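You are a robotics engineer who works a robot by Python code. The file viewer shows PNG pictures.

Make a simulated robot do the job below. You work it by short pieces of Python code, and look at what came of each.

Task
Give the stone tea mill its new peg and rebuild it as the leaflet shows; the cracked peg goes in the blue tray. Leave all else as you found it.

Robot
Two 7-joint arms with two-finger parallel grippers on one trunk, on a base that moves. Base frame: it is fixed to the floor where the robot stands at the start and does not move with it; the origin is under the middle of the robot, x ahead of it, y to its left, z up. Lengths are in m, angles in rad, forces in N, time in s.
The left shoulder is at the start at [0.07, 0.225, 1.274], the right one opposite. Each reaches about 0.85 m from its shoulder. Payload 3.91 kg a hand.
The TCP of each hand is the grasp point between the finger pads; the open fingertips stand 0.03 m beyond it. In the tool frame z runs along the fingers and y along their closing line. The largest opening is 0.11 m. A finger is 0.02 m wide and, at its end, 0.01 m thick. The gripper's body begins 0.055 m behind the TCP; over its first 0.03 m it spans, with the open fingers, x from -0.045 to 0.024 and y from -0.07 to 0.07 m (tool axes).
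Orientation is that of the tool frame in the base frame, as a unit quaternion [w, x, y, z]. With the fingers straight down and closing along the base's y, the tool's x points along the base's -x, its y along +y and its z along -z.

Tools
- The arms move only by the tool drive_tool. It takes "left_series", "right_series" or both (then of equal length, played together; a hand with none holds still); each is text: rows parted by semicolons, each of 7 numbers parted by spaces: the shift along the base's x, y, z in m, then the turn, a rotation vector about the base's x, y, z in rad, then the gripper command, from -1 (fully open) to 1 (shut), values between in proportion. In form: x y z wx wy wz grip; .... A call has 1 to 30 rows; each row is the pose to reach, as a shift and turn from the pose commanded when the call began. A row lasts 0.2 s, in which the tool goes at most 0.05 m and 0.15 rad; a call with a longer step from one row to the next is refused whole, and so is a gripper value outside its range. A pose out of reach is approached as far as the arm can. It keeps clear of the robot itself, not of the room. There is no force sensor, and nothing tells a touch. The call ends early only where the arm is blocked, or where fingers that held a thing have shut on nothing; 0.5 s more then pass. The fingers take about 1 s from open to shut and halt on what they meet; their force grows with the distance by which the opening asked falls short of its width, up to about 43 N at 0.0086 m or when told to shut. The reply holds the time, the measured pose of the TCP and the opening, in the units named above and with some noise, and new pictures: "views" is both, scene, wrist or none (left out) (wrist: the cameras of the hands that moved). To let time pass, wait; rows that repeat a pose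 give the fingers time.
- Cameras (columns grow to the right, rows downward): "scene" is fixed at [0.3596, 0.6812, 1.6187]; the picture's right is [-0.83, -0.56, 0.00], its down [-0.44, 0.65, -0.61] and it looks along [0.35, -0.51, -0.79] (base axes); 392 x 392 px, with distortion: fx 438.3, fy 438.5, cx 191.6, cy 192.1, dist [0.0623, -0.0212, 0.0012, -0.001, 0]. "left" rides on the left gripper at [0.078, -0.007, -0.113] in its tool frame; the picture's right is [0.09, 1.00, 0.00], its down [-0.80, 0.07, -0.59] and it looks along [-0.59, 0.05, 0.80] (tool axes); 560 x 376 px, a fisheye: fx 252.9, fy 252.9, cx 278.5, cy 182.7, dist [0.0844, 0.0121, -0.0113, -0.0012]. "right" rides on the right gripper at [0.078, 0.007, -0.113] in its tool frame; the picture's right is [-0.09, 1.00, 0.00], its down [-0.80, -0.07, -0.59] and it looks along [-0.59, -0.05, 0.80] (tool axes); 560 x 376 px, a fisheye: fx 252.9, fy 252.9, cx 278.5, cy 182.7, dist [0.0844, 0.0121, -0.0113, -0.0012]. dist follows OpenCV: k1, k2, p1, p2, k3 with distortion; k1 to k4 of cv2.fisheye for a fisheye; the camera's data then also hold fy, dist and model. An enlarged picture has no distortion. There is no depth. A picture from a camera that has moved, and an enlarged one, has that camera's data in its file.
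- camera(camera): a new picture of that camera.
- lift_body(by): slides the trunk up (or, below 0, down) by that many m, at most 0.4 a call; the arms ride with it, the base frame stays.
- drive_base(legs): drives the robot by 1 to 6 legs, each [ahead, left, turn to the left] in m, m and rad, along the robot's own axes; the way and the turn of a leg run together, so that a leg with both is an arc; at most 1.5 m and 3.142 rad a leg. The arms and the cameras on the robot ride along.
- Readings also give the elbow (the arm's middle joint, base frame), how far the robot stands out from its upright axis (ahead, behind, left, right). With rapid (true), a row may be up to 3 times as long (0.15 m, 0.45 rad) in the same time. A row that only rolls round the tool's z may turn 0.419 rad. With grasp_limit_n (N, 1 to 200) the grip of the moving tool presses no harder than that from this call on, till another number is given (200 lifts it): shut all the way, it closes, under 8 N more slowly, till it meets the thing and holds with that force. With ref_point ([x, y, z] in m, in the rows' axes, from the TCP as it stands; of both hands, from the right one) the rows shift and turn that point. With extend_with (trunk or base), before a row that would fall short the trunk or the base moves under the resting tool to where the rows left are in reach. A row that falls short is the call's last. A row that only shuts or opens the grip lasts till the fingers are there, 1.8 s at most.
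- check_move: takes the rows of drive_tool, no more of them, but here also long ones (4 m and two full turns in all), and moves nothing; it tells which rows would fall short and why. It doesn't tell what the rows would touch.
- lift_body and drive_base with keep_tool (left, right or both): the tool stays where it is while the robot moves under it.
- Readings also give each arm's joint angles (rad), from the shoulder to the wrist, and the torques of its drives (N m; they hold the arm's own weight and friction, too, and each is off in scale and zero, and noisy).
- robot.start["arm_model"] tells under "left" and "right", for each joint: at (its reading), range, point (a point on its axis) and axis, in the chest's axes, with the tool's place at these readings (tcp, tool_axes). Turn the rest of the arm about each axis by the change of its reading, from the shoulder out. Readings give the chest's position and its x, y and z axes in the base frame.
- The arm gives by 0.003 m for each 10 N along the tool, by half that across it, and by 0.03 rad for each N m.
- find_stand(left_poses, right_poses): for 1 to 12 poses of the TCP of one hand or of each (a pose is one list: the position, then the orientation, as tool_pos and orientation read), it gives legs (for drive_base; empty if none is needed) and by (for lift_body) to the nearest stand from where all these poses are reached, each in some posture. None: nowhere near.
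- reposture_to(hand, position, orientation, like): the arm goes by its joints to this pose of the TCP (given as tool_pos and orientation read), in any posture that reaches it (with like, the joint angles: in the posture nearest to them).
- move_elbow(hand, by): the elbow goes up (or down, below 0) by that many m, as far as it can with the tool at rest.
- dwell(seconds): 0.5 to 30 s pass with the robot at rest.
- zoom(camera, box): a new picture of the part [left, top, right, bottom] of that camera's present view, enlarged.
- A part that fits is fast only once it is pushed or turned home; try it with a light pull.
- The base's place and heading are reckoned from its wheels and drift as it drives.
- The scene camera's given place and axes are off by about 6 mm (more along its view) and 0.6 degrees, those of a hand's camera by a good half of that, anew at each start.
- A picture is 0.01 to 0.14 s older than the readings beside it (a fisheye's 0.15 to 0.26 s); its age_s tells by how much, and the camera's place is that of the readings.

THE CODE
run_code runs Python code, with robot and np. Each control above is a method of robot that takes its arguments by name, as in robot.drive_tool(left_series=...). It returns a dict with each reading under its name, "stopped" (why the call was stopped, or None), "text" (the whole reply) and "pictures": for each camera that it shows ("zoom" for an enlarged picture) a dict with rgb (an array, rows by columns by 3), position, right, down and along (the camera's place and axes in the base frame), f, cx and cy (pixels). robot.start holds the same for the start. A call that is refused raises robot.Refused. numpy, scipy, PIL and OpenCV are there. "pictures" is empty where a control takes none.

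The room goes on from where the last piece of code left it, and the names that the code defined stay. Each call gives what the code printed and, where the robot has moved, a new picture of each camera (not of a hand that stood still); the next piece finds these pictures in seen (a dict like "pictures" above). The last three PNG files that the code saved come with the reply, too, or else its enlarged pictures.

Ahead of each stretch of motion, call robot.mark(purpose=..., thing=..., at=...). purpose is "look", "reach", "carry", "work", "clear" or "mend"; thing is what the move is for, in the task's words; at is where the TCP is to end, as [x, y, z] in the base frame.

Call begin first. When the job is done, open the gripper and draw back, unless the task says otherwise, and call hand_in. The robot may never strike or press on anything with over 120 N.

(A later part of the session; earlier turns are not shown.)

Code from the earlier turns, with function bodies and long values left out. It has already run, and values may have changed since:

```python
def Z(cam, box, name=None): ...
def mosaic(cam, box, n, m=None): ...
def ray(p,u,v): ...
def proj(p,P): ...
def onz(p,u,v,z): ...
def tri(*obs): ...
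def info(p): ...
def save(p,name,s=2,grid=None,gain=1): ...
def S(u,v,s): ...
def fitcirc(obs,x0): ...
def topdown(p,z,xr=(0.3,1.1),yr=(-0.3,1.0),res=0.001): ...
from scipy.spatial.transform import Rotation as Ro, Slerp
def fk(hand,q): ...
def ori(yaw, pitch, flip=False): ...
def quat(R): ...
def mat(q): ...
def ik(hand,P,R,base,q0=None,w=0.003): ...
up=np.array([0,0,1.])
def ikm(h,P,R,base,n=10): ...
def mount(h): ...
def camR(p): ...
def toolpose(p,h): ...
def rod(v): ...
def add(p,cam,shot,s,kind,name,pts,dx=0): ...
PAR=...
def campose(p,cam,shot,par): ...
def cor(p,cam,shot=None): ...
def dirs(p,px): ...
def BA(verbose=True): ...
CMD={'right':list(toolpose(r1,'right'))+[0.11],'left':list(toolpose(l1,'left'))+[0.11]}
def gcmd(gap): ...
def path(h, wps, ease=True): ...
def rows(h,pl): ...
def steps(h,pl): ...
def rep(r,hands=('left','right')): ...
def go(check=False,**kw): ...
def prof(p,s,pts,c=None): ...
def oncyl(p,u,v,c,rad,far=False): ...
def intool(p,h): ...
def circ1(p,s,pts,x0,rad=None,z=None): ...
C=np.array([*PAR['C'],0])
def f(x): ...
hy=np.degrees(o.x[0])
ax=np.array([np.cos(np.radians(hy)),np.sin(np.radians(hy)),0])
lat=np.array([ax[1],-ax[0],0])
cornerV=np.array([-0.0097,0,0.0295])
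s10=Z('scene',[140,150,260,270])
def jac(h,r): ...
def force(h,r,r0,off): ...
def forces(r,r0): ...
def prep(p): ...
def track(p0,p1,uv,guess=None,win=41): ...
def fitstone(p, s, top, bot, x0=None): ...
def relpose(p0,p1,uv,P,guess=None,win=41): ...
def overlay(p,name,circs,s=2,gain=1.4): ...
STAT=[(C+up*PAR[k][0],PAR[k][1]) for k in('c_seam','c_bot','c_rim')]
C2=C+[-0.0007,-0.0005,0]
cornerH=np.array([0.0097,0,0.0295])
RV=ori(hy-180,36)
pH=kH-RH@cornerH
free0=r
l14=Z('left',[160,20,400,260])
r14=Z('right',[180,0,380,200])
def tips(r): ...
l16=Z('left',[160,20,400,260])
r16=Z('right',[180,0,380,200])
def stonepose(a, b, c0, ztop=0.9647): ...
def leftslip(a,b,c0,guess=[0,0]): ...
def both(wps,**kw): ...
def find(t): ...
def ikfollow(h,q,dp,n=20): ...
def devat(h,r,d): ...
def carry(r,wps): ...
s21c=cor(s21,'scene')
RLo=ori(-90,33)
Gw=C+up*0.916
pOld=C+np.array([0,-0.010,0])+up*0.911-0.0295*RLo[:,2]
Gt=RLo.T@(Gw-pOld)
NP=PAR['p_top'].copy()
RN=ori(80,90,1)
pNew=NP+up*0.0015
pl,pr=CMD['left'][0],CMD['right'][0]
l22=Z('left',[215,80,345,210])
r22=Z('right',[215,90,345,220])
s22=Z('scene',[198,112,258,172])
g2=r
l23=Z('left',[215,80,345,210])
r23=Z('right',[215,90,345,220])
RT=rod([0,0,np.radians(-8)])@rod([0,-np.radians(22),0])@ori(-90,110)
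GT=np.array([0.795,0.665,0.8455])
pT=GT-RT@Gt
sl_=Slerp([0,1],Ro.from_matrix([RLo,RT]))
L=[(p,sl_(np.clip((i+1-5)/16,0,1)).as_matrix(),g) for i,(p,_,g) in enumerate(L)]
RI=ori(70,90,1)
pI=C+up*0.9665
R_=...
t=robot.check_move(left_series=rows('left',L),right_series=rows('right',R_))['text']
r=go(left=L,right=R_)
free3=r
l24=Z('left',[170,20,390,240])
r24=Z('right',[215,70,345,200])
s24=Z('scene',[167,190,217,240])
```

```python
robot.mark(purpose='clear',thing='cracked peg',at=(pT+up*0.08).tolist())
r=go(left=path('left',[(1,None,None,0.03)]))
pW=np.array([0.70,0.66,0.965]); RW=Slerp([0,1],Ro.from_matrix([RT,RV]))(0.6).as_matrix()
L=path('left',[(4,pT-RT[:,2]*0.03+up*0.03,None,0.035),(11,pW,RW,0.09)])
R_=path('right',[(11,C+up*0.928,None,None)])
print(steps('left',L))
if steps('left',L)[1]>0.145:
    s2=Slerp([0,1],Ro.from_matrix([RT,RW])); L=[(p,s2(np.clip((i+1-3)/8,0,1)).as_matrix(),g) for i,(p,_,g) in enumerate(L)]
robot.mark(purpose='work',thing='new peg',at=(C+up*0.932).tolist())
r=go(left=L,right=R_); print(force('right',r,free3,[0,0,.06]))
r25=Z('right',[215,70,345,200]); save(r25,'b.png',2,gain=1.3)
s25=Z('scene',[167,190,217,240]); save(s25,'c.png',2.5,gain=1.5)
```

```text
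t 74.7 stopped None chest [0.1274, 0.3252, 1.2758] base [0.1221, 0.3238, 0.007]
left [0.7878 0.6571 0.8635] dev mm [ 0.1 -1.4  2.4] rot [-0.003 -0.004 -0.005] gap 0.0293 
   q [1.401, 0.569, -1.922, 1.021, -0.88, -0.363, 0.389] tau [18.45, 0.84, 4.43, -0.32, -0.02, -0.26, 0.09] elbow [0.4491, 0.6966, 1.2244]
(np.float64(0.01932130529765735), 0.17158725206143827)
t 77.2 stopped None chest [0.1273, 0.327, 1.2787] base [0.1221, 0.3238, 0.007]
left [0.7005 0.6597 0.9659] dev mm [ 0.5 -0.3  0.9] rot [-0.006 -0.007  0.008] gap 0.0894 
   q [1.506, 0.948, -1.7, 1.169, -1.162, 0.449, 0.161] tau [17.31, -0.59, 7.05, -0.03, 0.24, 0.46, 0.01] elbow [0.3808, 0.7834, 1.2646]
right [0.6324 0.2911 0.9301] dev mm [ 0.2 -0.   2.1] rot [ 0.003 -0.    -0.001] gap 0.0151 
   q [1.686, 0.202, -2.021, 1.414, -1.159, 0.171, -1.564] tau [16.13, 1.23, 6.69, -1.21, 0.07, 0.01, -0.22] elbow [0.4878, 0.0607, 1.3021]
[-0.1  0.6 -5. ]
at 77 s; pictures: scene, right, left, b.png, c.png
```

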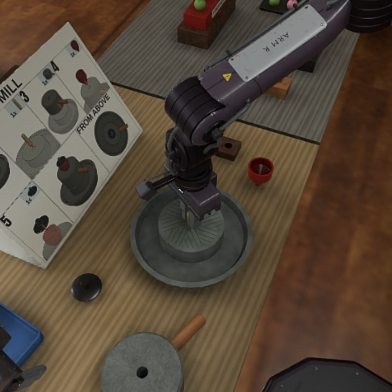

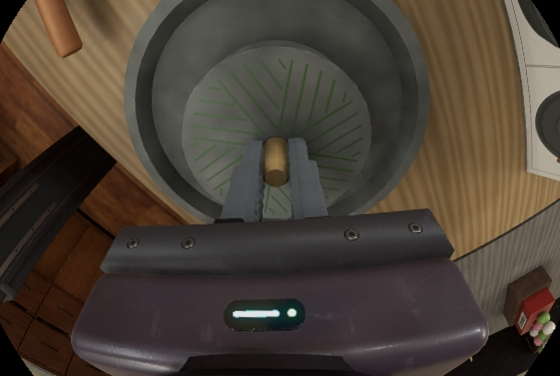

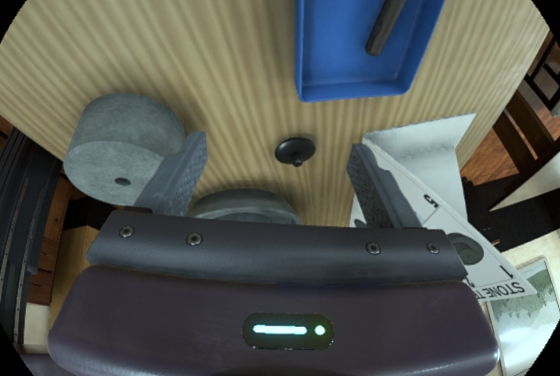

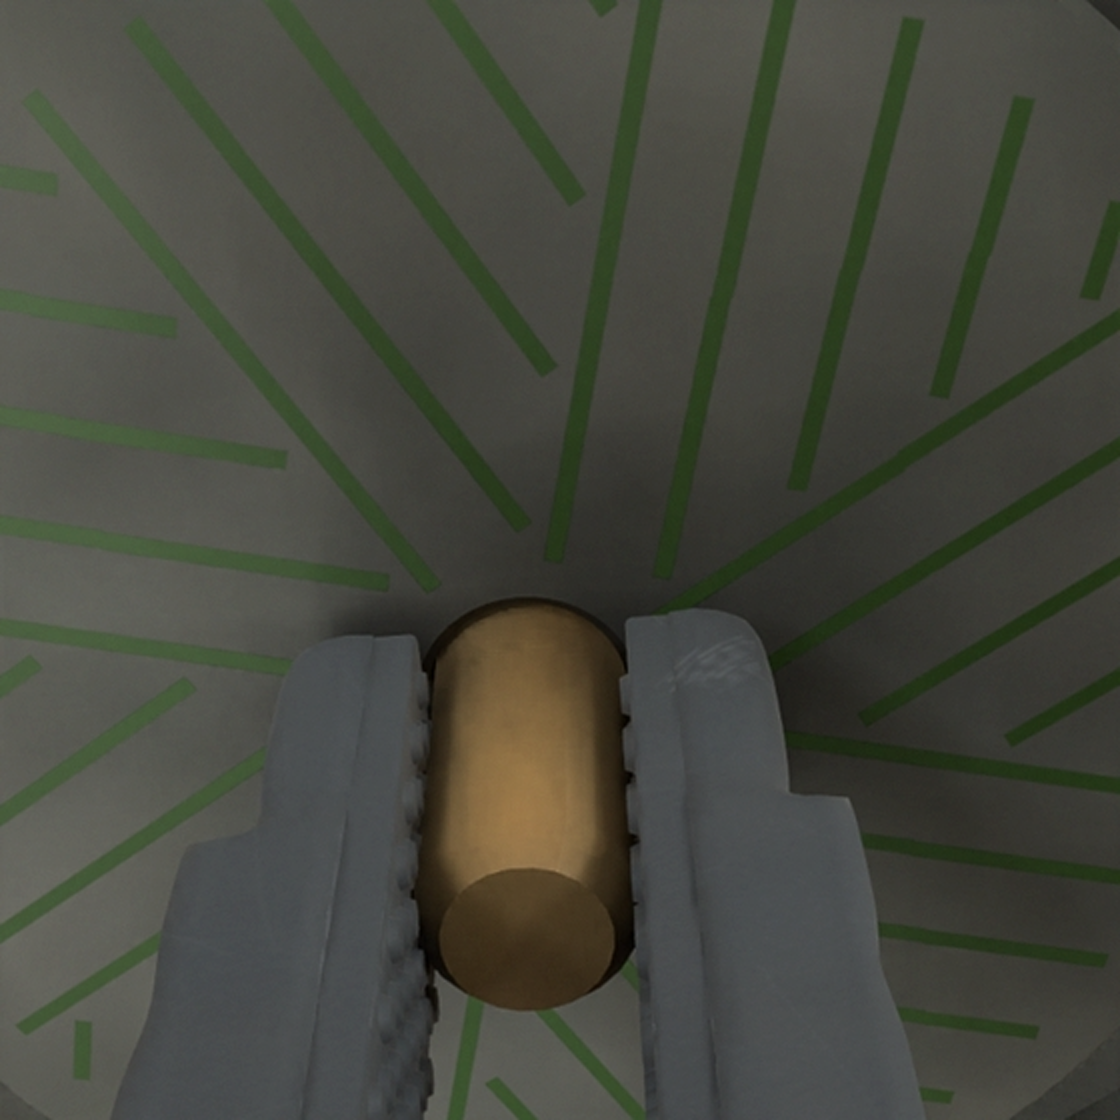

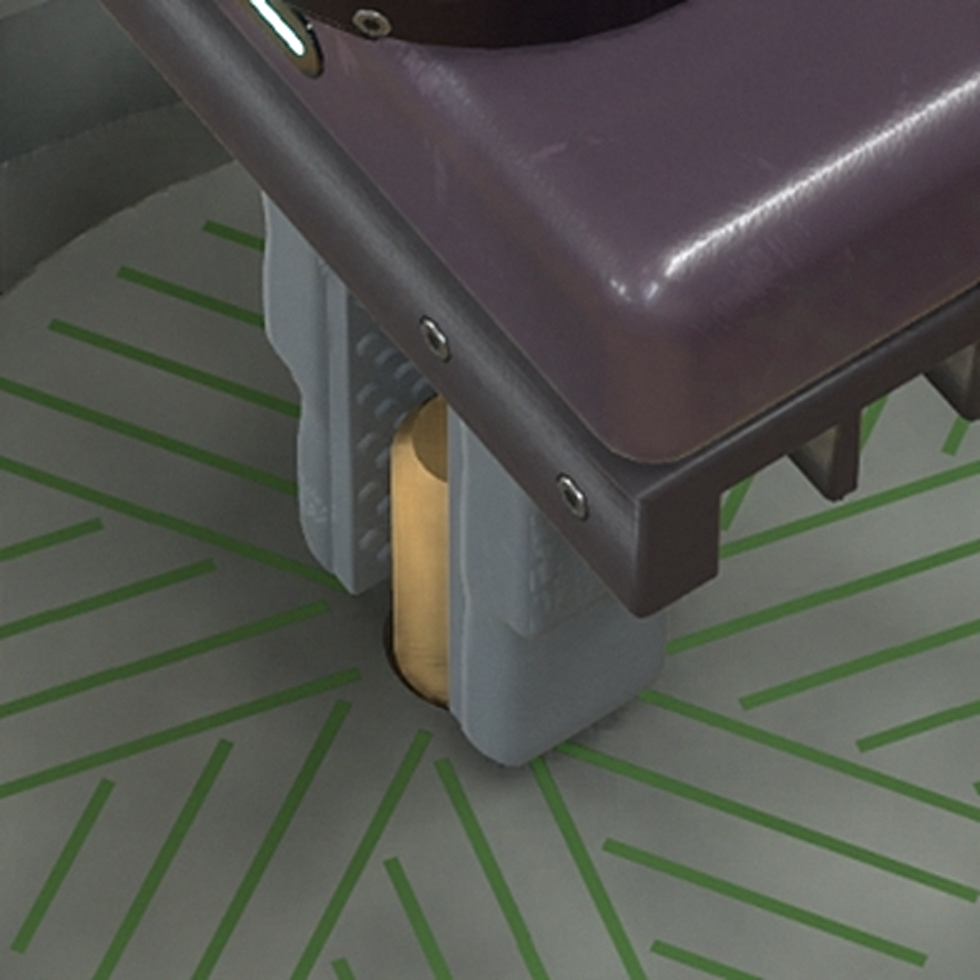

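```python
print('old top would show at',(proj(cor(s25,'scene'),onz(s21c,*S(606,476,3),0.9292))+.5)*2.5-.5)
r=go(right=path('right',[(3,C+up*0.9235,None,None),(4,None,None,None)])); print(force('right',r,free3,[0,0,.06]))
r26=Z('right',[215,70,345,200]); s26=Z('scene',[167,190,217,240])
r=go(right=path('right',[(4,C+up*0.9318,None,None),(5,None,None,None)])); print(force('right',r,free3,[0,0,.06]))
r27=Z('right',[215,70,345,200]); s27=Z('scene',[167,190,217,240])
save(np.hstack([p['rgb'][140:320,130:230] for p in(s25,s26,s27)]),'a.png',5,gain=1.6)
save(np.hstack([p['rgb'][230:520,180:350] for p in(r25,r26,r27)]),'b.png',3,gain=1.6)
```

```text
old top would show at [[473.9755 437.5242]]
t 78.0 stopped None chest [0.1252, 0.3259, 1.278] base [0.1221, 0.3238, 0.007]
right [0.6323 0.2913 0.93  ] dev mm [0.1 0.2 6.5] rot [ 0.003 -0.005  0.001] gap 0.0151 
   q [1.682, 0.199, -2.023, 1.407, -1.157, 0.171, -1.567] tau [10.97, 0.14, 3.95, -0.96, 0.56, 0.01, -0.2] elbow [0.4883, 0.0607, 1.3025]
[  0.5   2.2 -17.5]
t 79.2 stopped None chest [0.1278, 0.3266, 1.2781] base [0.1221, 0.3239, 0.007]
right [0.6327 0.2911 0.9302] dev mm [ 0.5 -0.  -1.6] rot [ 0.004 -0.002  0.001] gap 0.0151 
   q [1.688, 0.204, -2.018, 1.421, -1.162, 0.171, -1.562] tau [18.24, 1.75, 7.93, -1.26, -0.08, 0.07, -0.14] elbow [0.4913, 0.0574, 1.3026]
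[-0.5  0.2  0.3]
at 79 s; pictures: scene, a.png, b.png
```

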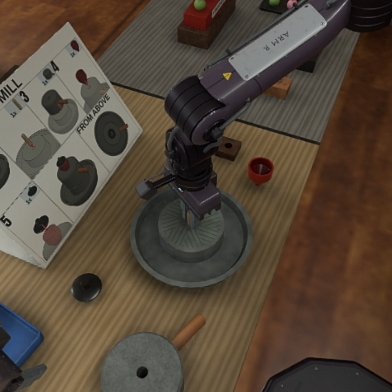

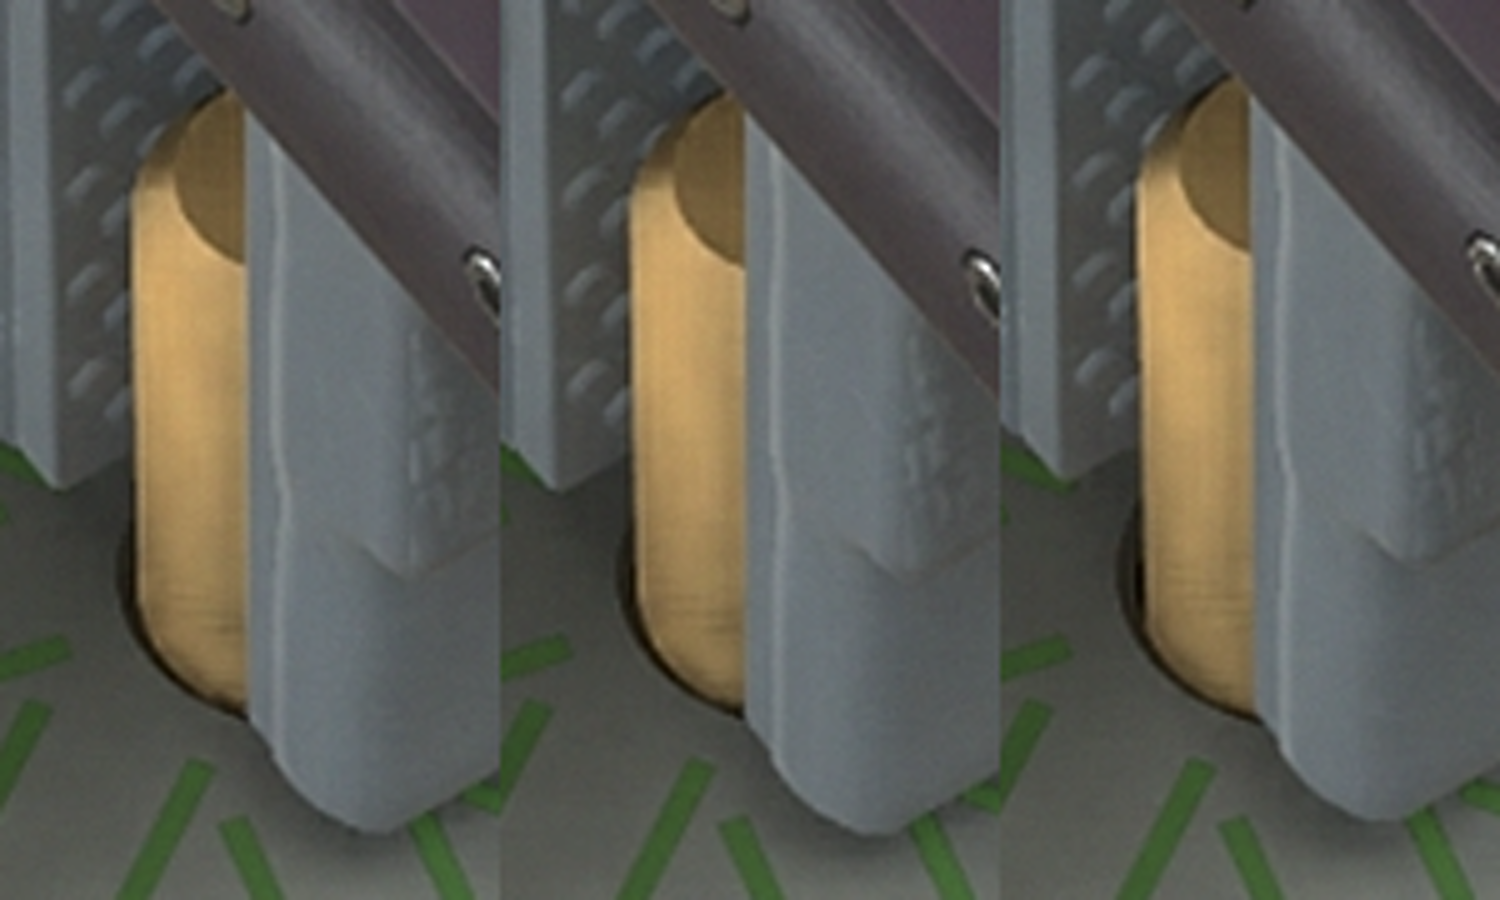

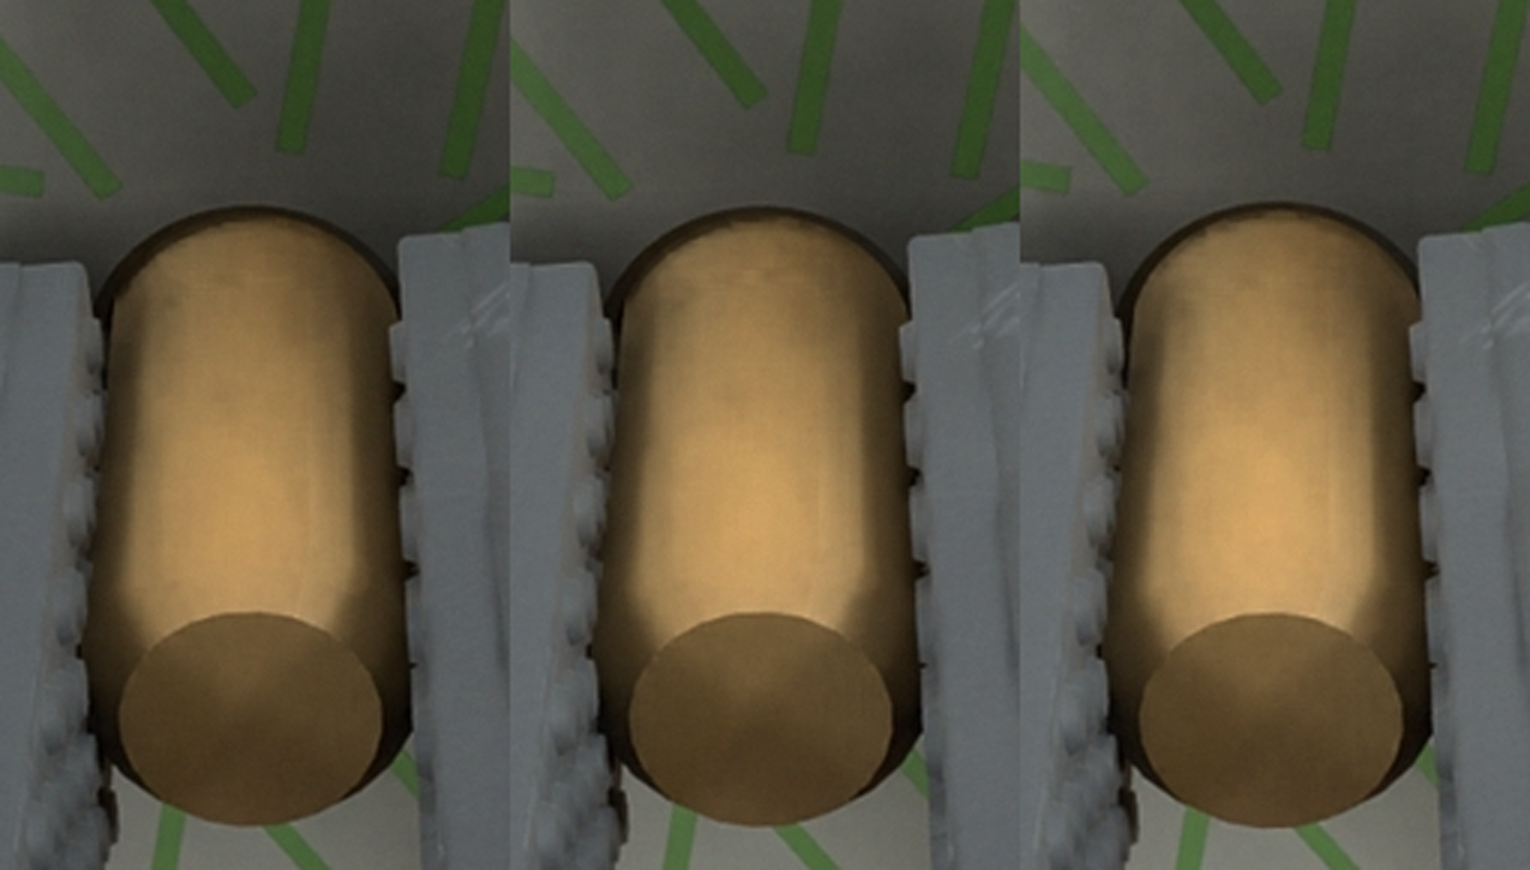

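```python
robot.mark(purpose='clear',thing='new peg',at=(C+up*0.99).tolist())
r=go(right=path('right',[(2,C+up*0.929,None,None),(3,None,None,0.04)]))
C3=np.array([0.5385,0.5612,0]); dz=-0.0747; hy3=hy-0.7
ax3=np.array([np.cos(np.radians(hy3)),np.sin(np.radians(hy3)),0])
RH3=ori(hy3,44,1); RV3=ori(hy3-180,36)
pHs=C3-ax3*0.0640+up*(0.9245+dz)-RH3@cornerH; pVs=C3+ax3*0.0350+up*(0.942+dz)-RV3@cornerV
R_=path('right',[(4,C+up*0.985,None,None),(13,pHs-ax3*0.02+up*0.06,RH3,0.046),(18,pHs-ax3*0.007+up*0.003,None,0.04),(20,pHs-ax3*0.003,None,0.03)])
L=path('left',[(3,None,None,None),(13,pVs+ax3*0.03+up*0.055,RV3,0.11),(18,pVs+ax3*0.01+up*0.003,None,None),(20,pVs+ax3*0.003,None,None)])
print(steps('left',L),steps('right',R_))
robot.mark(purpose='reach',thing='upper stone of the tea mill',at=pHs.tolist())
r=go(left=L,right=R_); free4=r; tips(r)
l28=Z('left',[160,20,400,260]); save(l28,'a.png',2,gain=1.3)
r28=Z('right',[180,0,380,200]); save(r28,'b.png',2,gain=1.3)
s28=Z('scene',[150,180,230,260]); save(s28,'c.png',3,gain=1.6)
stonepose(r14,r28,C2); leftslip(l14,l28,C2)
```

```text
t 80.3 stopped None chest [0.1279, 0.3266, 1.2781] base [0.1221, 0.3238, 0.007]
right [0.632  0.2907 0.9282] dev mm [-0.2 -0.4 -0.8] rot [ 0.001 -0.002  0.001] gap 0.0397 
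   q [1.682, 0.201, -2.021, 1.415, -1.159, 0.169, -1.562] tau [17.7, 0.93, 7.68, -1.52, -0.07, 0.05, -0.18] elbow [0.4886, 0.0607, 1.3012]
(np.float64(0.021621410338377115), 0.079925010879288) (np.float64(0.03266848848365071), 0.1362354865475261)
t 84.7 stopped None chest [0.1255, 0.3258, 1.2775] base [0.1221, 0.3238, 0.007]
left [0.5496 0.6266 0.878 ] dev mm [-0.6 -1.2  1.2] rot [-0.    -0.005  0.008] gap 0.1096 
   q [1.121, 1.103, -1.651, 1.279, -1.047, 0.883, -0.009] tau [13.71, 4.39, 6.04, 0.87, -0.1, 0.87, 0.0] elbow [0.3244, 0.8097, 1.2082]
right [0.5218 0.4663 0.8625] dev mm [-0.3 -1.4 -0.8] rot [ 0.005  0.005 -0.001] gap 0.0298 
   q [1.236, 0.332, -1.976, 1.674, -0.26, -0.197, -1.887] tau [13.48, 0.16, 8.6, 3.41, 1.5, 0.15, -0.2] elbow [0.4646, 0.0215, 1.1732]
  tip left [-0.1355  0.2883  0.8685]
  tip right [-0.1368  0.1832  0.8491]
in right hand: rot [-0.0032 -0.0048  0.0017] slip [ 0.0012  0.0013 -0.0004] 172 0.11
stone: tilt about(lat,ax,z) [-0.0009 -0.0002 -0.0162] bottom centre [0.5381 0.5624 0.8222] rel C [-0.1365  0.2526  0.8222]
in left hand: rot [ 0.006  -0.0078  0.0023] slip [ 0.0021  0.0013 -0.0007] 167 0.4
at 85 s; pictures: scene, right, left, a.png, b.png, c.png
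```

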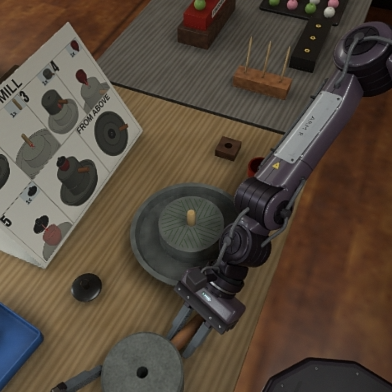

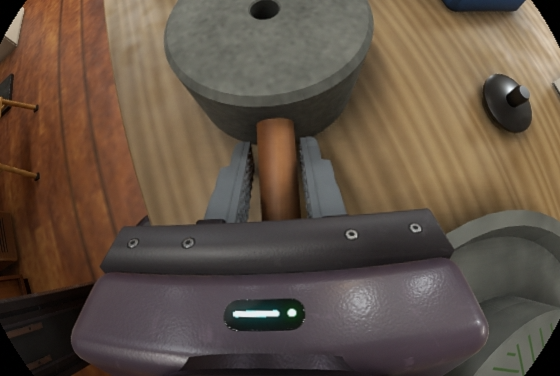

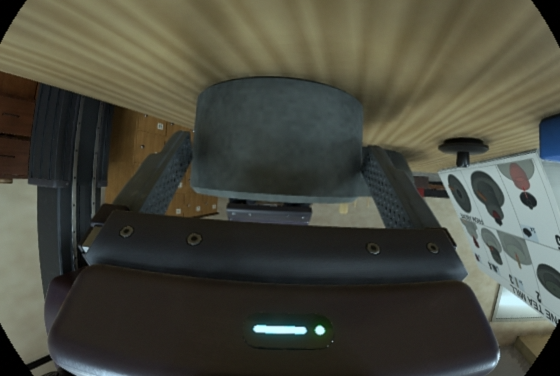

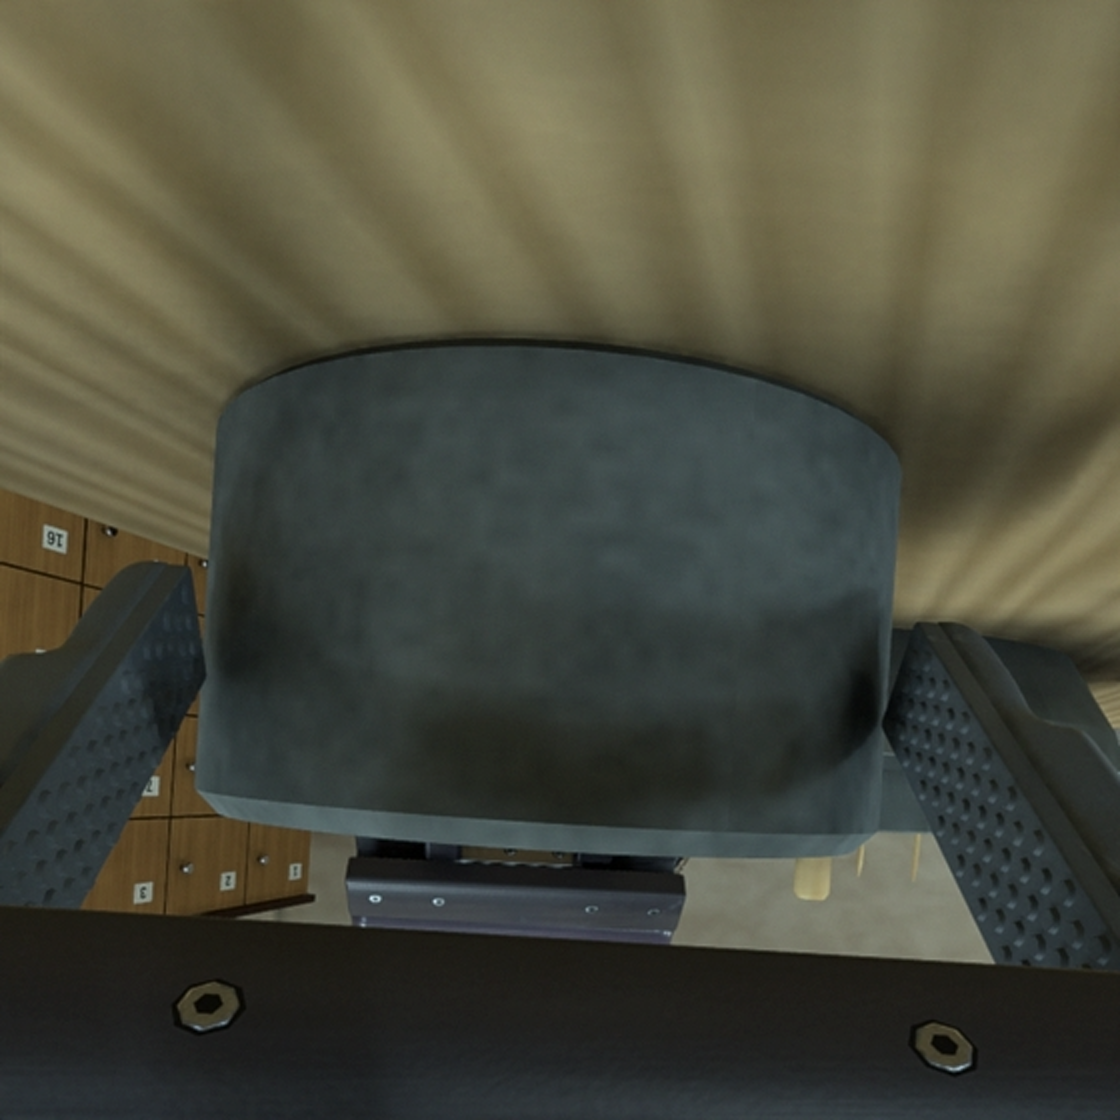

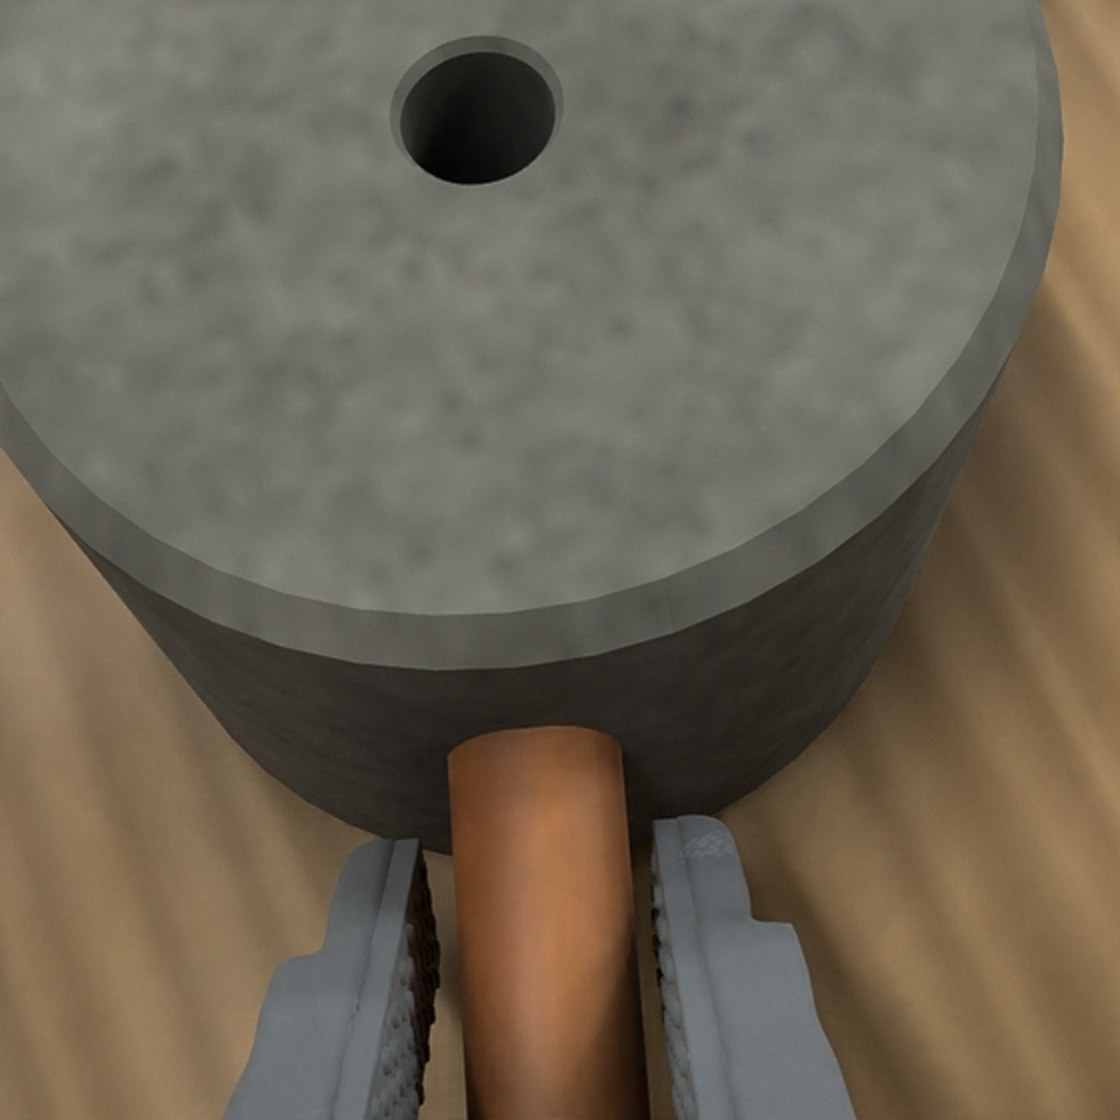

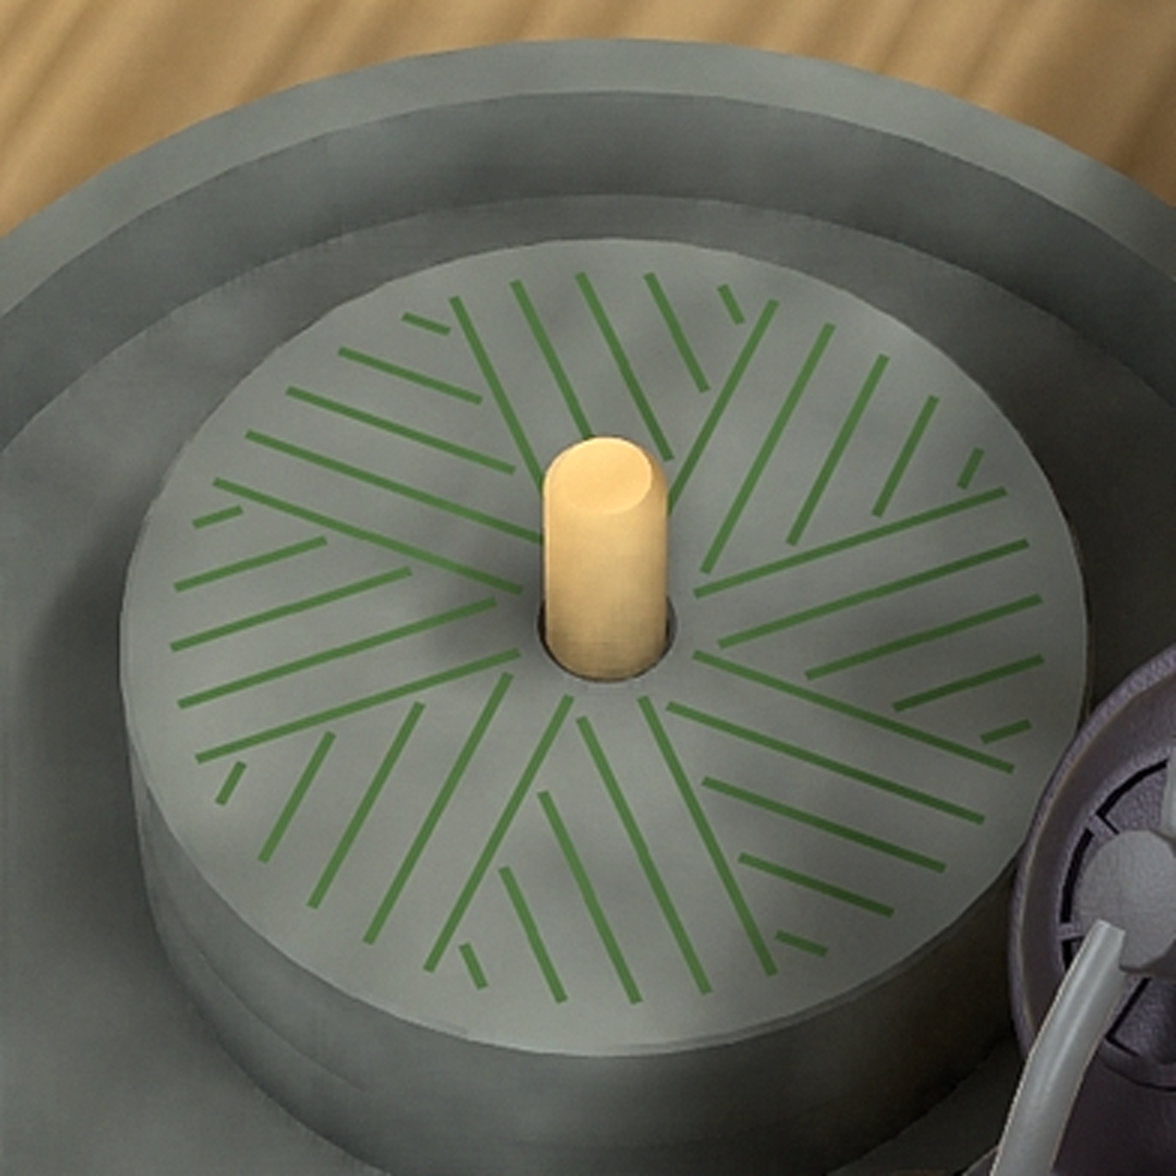

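```python
l,p_=CMD['left'][0],CMD['right'][0]
l2_=l-ax3*0.0262+up*0.0025+lat*0.003; p2_=p_+ax3*0.0257+up*0.006-lat*0.002
r=go(left=path('left',[(1,l-ax3*0.002,None,None),(7,l2_,None,None),(8,None,None,None),(9,None,None,0.101)]),right=path('right',[(1,p_+ax3*0.0035,None,None),(7,p2_,None,None),(8,None,None,None),(9,None,None,0.0)]),grasp_limit_n=200)
forces(r,free4); tips(r)
l29=Z('left',[160,20,400,260]); r29=Z('right',[180,0,380,200])
stonepose(r16,r29,C2); leftslip(l16,l29,C2)
assert 0.02<r['right_finger_gap']<0.024 and r['left_finger_gap']>0.106 and force('right',r,free4,[0,0,.012])[1]>36
RH4=rod([0.014,-0.007,0.003])@RH3
robot.mark(purpose='carry',thing='upper stone of the tea mill',at=pH.tolist())
r=go(left=path('left',[(6,l2_+up*0.0135,None,None)]),right=path('right',[(6,p2_+RH3@cornerH-RH4@cornerH+up*0.0175,RH4,None)])); forces(r,free4); tips(r); R30=r
l30=Z('left',[160,20,400,260]); r30=Z('right',[180,0,380,200]); save(l30,'a.png',2,gain=1.3); save(r30,'b.png',2,gain=1.3)
Rw,tw=stonepose(r16,r30,C2); leftslip(l29,l30,C3)
```

```text
t 87.1 stopped None chest [0.1273, 0.3271, 1.2793] base [0.1221, 0.3238, 0.007]
left [0.5506 0.6233 0.8782] dev mm [ 2.  21.8 -1.1] rot [ 0.04  -0.009  0.008] gap 0.1096 
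   q [1.14, 1.121, -1.663, 1.333, -1.018, 0.831, 0.047] tau [11.92, -16.76, 10.11, 17.95, 1.25, 7.05, 0.57] elbow [0.3232, 0.8123, 1.2157]
right [0.524  0.473  0.8604] dev mm [ -0.6 -20.3  -8.9] rot [-0.052  0.007 -0.006] gap 0.0216 
   q [1.251, 0.286, -1.963, 1.644, -0.33, -0.216, -1.848] tau [17.92, -18.39, 24.21, 8.28, 10.74, 2.51, -0.1] elbow [0.4685, 0.0332, 1.1798]
F(lat,ax,z) left [  4.6 -45.    1.9] right [-0.9 46.2  2.8]
  tip left [-0.1341  0.2856  0.8675]
  tip right [-0.1355  0.1893  0.8454]
in right hand: rot [0.0147 0.0181 0.0175] slip [-0.0002 -0.0001  0.0021] 181 0.17
stone: tilt about(lat,ax,z) [ 0.0029  0.0002 -0.0184] bottom centre [0.539  0.5609 0.8232] rel C [-0.1354  0.2513  0.8232]
in left hand: rot [ 0.0126 -0.0122  0.0033] slip [ 0.0004 -0.0001  0.0002] 158 0.42
t 88.5 stopped None chest [0.1293, 0.3274, 1.2791] base [0.1222, 0.3238, 0.007]
left [0.5512 0.6214 0.8903] dev mm [ 2.6 19.9 -2.5] rot [ 0.044 -0.005  0.009] gap 0.1096 
   q [1.15, 1.148, -1.644, 1.381, -1.033, 0.812, 0.07] tau [13.86, -15.5, 10.56, 17.1, 1.08, 7.87, 0.36] elbow [0.3171, 0.8154, 1.217]
right [0.525  0.4706 0.8719] dev mm [  0.4 -22.5 -14.5] rot [-0.063  0.02  -0.001] gap 0.0216 
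   q [1.267, 0.305, -1.951, 1.681, -0.347, -0.22, -1.833] tau [21.48, -19.46, 30.23, 10.35, 13.09, 3.08, 0.01] elbow [0.4704, 0.0283, 1.1848]
F(lat,ax,z) left [  2.8 -42.4   7.9] right [-1.7 45.9 16.6]
  tip left [-0.1332  0.2838  0.8795]
  tip right [-0.1344  0.1872  0.857 ]
in right hand: rot [0.0149 0.0182 0.0177] slip [-0.0002 -0.0001  0.0021] 181 0.16
stone: tilt about(lat,ax,z) [ 0.0064  0.0053 -0.0174] bottom centre [0.5397 0.5601 0.8332] rel C [-0.1345  0.2507  0.8332]
in left hand: rot [-0.0052  0.0132 -0.002 ] slip [ 0.0001  0.0001 -0.0003] 182 0.38
at 89 s; pictures: scene, right, left, a.png, b.png
```

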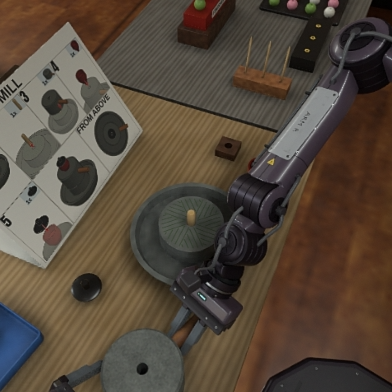

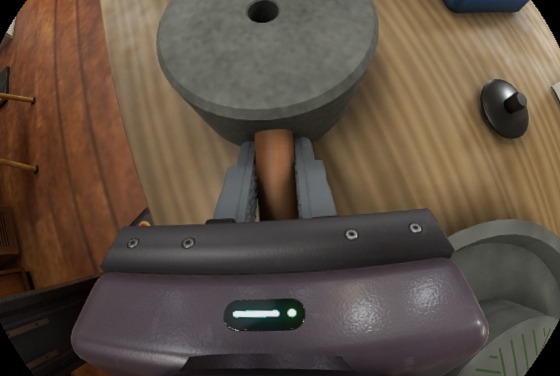

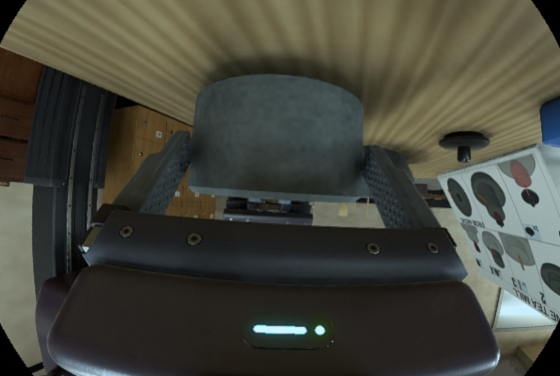

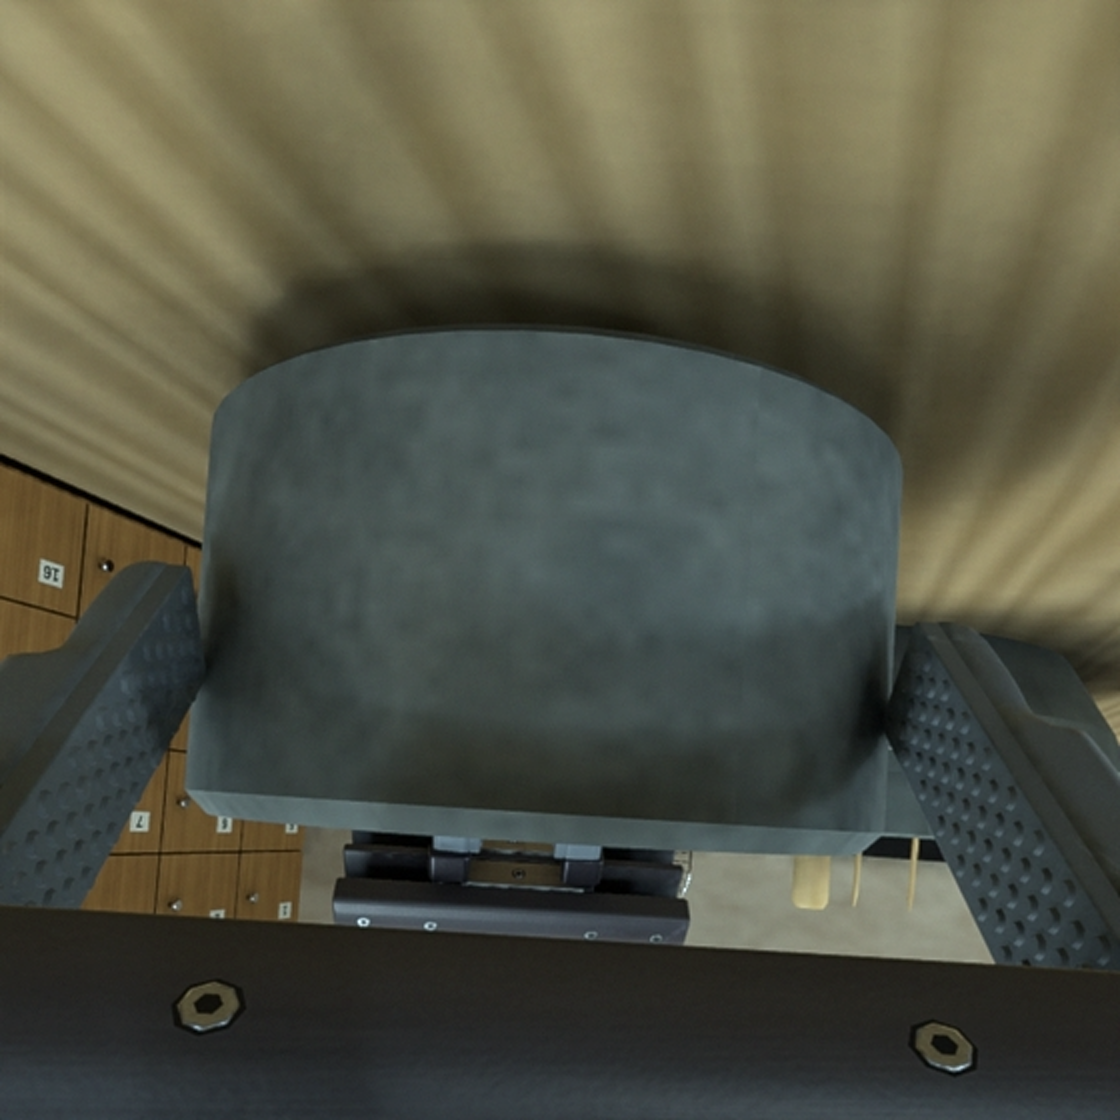

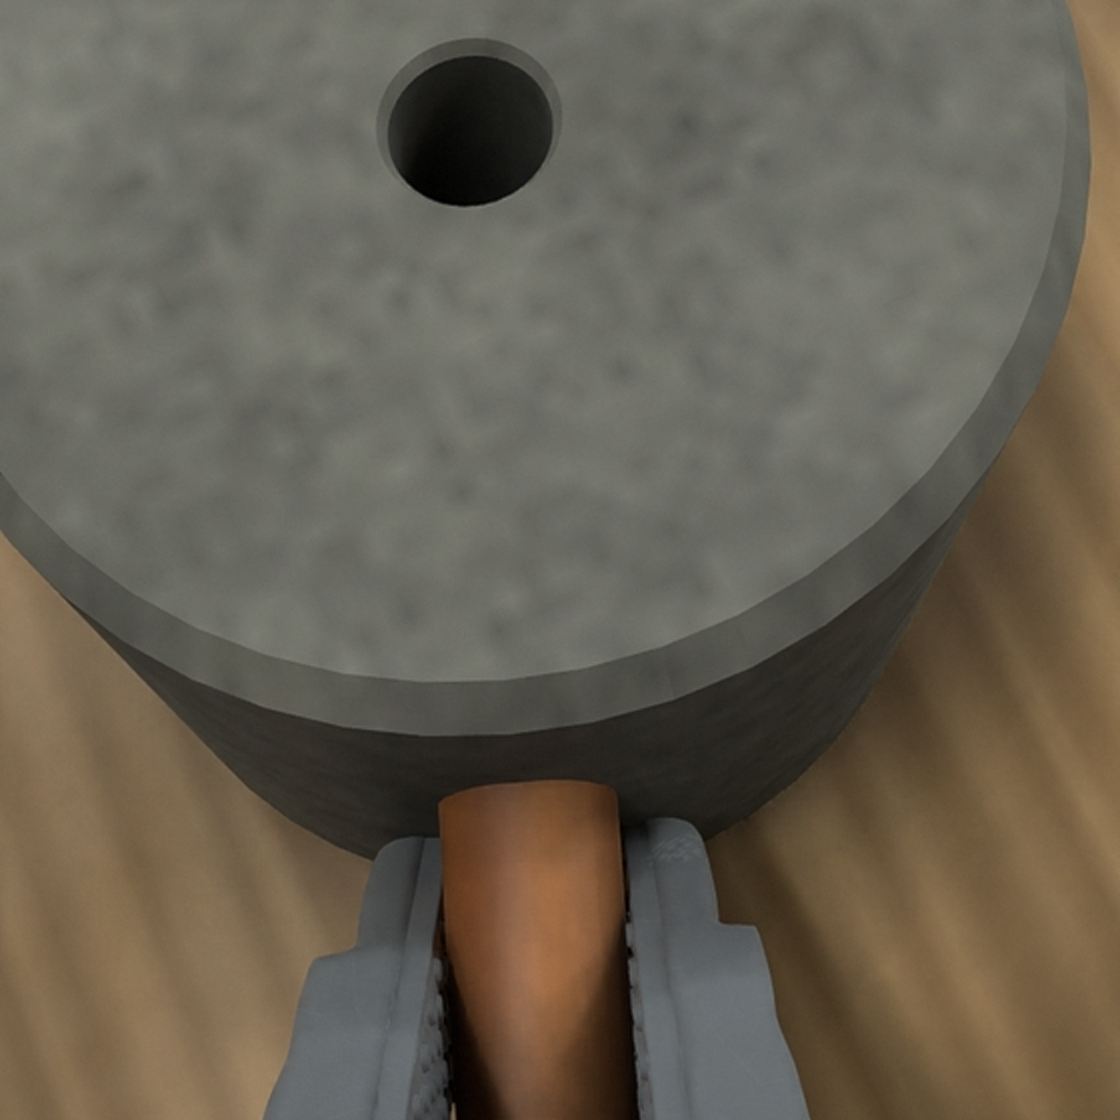

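```python
b0=Rw@np.array([*C2[:2],0.8967])+tw
pl=carry(R30,[(8,C+[-0.085,0.245,0.915]-b0),(17,C+[-0.04,0.125,0.964]-b0),(25,C+[-0.001,0.004,0.958]-b0),(28,C+[0,0.0005,0.943]-b0)]); print(steps('left',pl['left']))
r=go(**pl); forces(r,free0); tips(r); R31=r
l31=Z('left',[160,20,400,260]); r31=Z('right',[180,0,380,200])
Rw,tw=stonepose(r16,r31,C2); leftslip(l29,l31,C3)
s31=Z('scene',[140,140,260,260]); l31p=Z('left',[180,0,380,200])
bz=(Rw@np.array([*C2[:2],0.8967])+tw)[2]-0.8967
overlay(cor(s31,'scene'),'a.png',[(C+up*(0.9608+bz),0.0649),(C+up*(0.9645+bz),0.0097)]+STAT[:1],3)
overlay(cor(l31p,'left'),'b.png',[(C+up*(0.9608+bz),0.0649),(C+up*(0.8967+bz),0.0649)]+STAT[:1],2)
overlay(cor(s10,'scene'),'c.png',[(C+up*(0.9608),0.0649),(C+up*(0.9645),0.0097)]+STAT[:1],3)
```

```text
(np.float64(0.020595803812553607), 0.0006156071364615345)
t 94.5 stopped None chest [0.1287, 0.3238, 1.2781] base [0.1221, 0.3238, 0.007]
left [0.6438 0.3505 1.001 ] dev mm [ 6.7 19.3 -4.6] rot [0.044 0.002 0.017] gap 0.1095 
   q [1.279, 0.672, -1.436, 1.473, -0.955, 0.51, 0.696] tau [19.81, -22.07, 14.11, 15.68, 6.47, 5.81, 0.19] elbow [0.4258, 0.7219, 1.2086]
right [0.6167 0.2006 0.9821] dev mm [ -3.5 -21.6 -12. ] rot [-0.045  0.026 -0.011] gap 0.0216 
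   q [1.595, 1.04, -1.925, 1.848, -0.597, 0.335, -2.086] tau [23.47, -16.36, 26.3, 13.06, 12.08, 4.88, 0.22] elbow [0.3615, -0.151, 1.2758]
F(lat,ax,z) left [  0.4 -41.3   8.6] right [ 1.4 46.  18.5]
  tip left [0.0018 0.0313 0.9902]
  tip right [-0.0005 -0.0645  0.9674]
in right hand: rot [0.0151 0.0166 0.018 ] slip [-0.0002 -0.0001  0.002 ] 181 0.16
stone: tilt about(lat,ax,z) [ 0.0122  0.005  -0.0121] bottom centre [0.6323 0.2904 0.9433] rel C [ 0.0001 -0.0007  0.9433]
in left hand: rot [0.008  0.0088 0.002 ] slip [-0.     -0.     -0.0002] 122 0.28
at 94 s; pictures: scene, right, left, a.png, b.png, c.png
```

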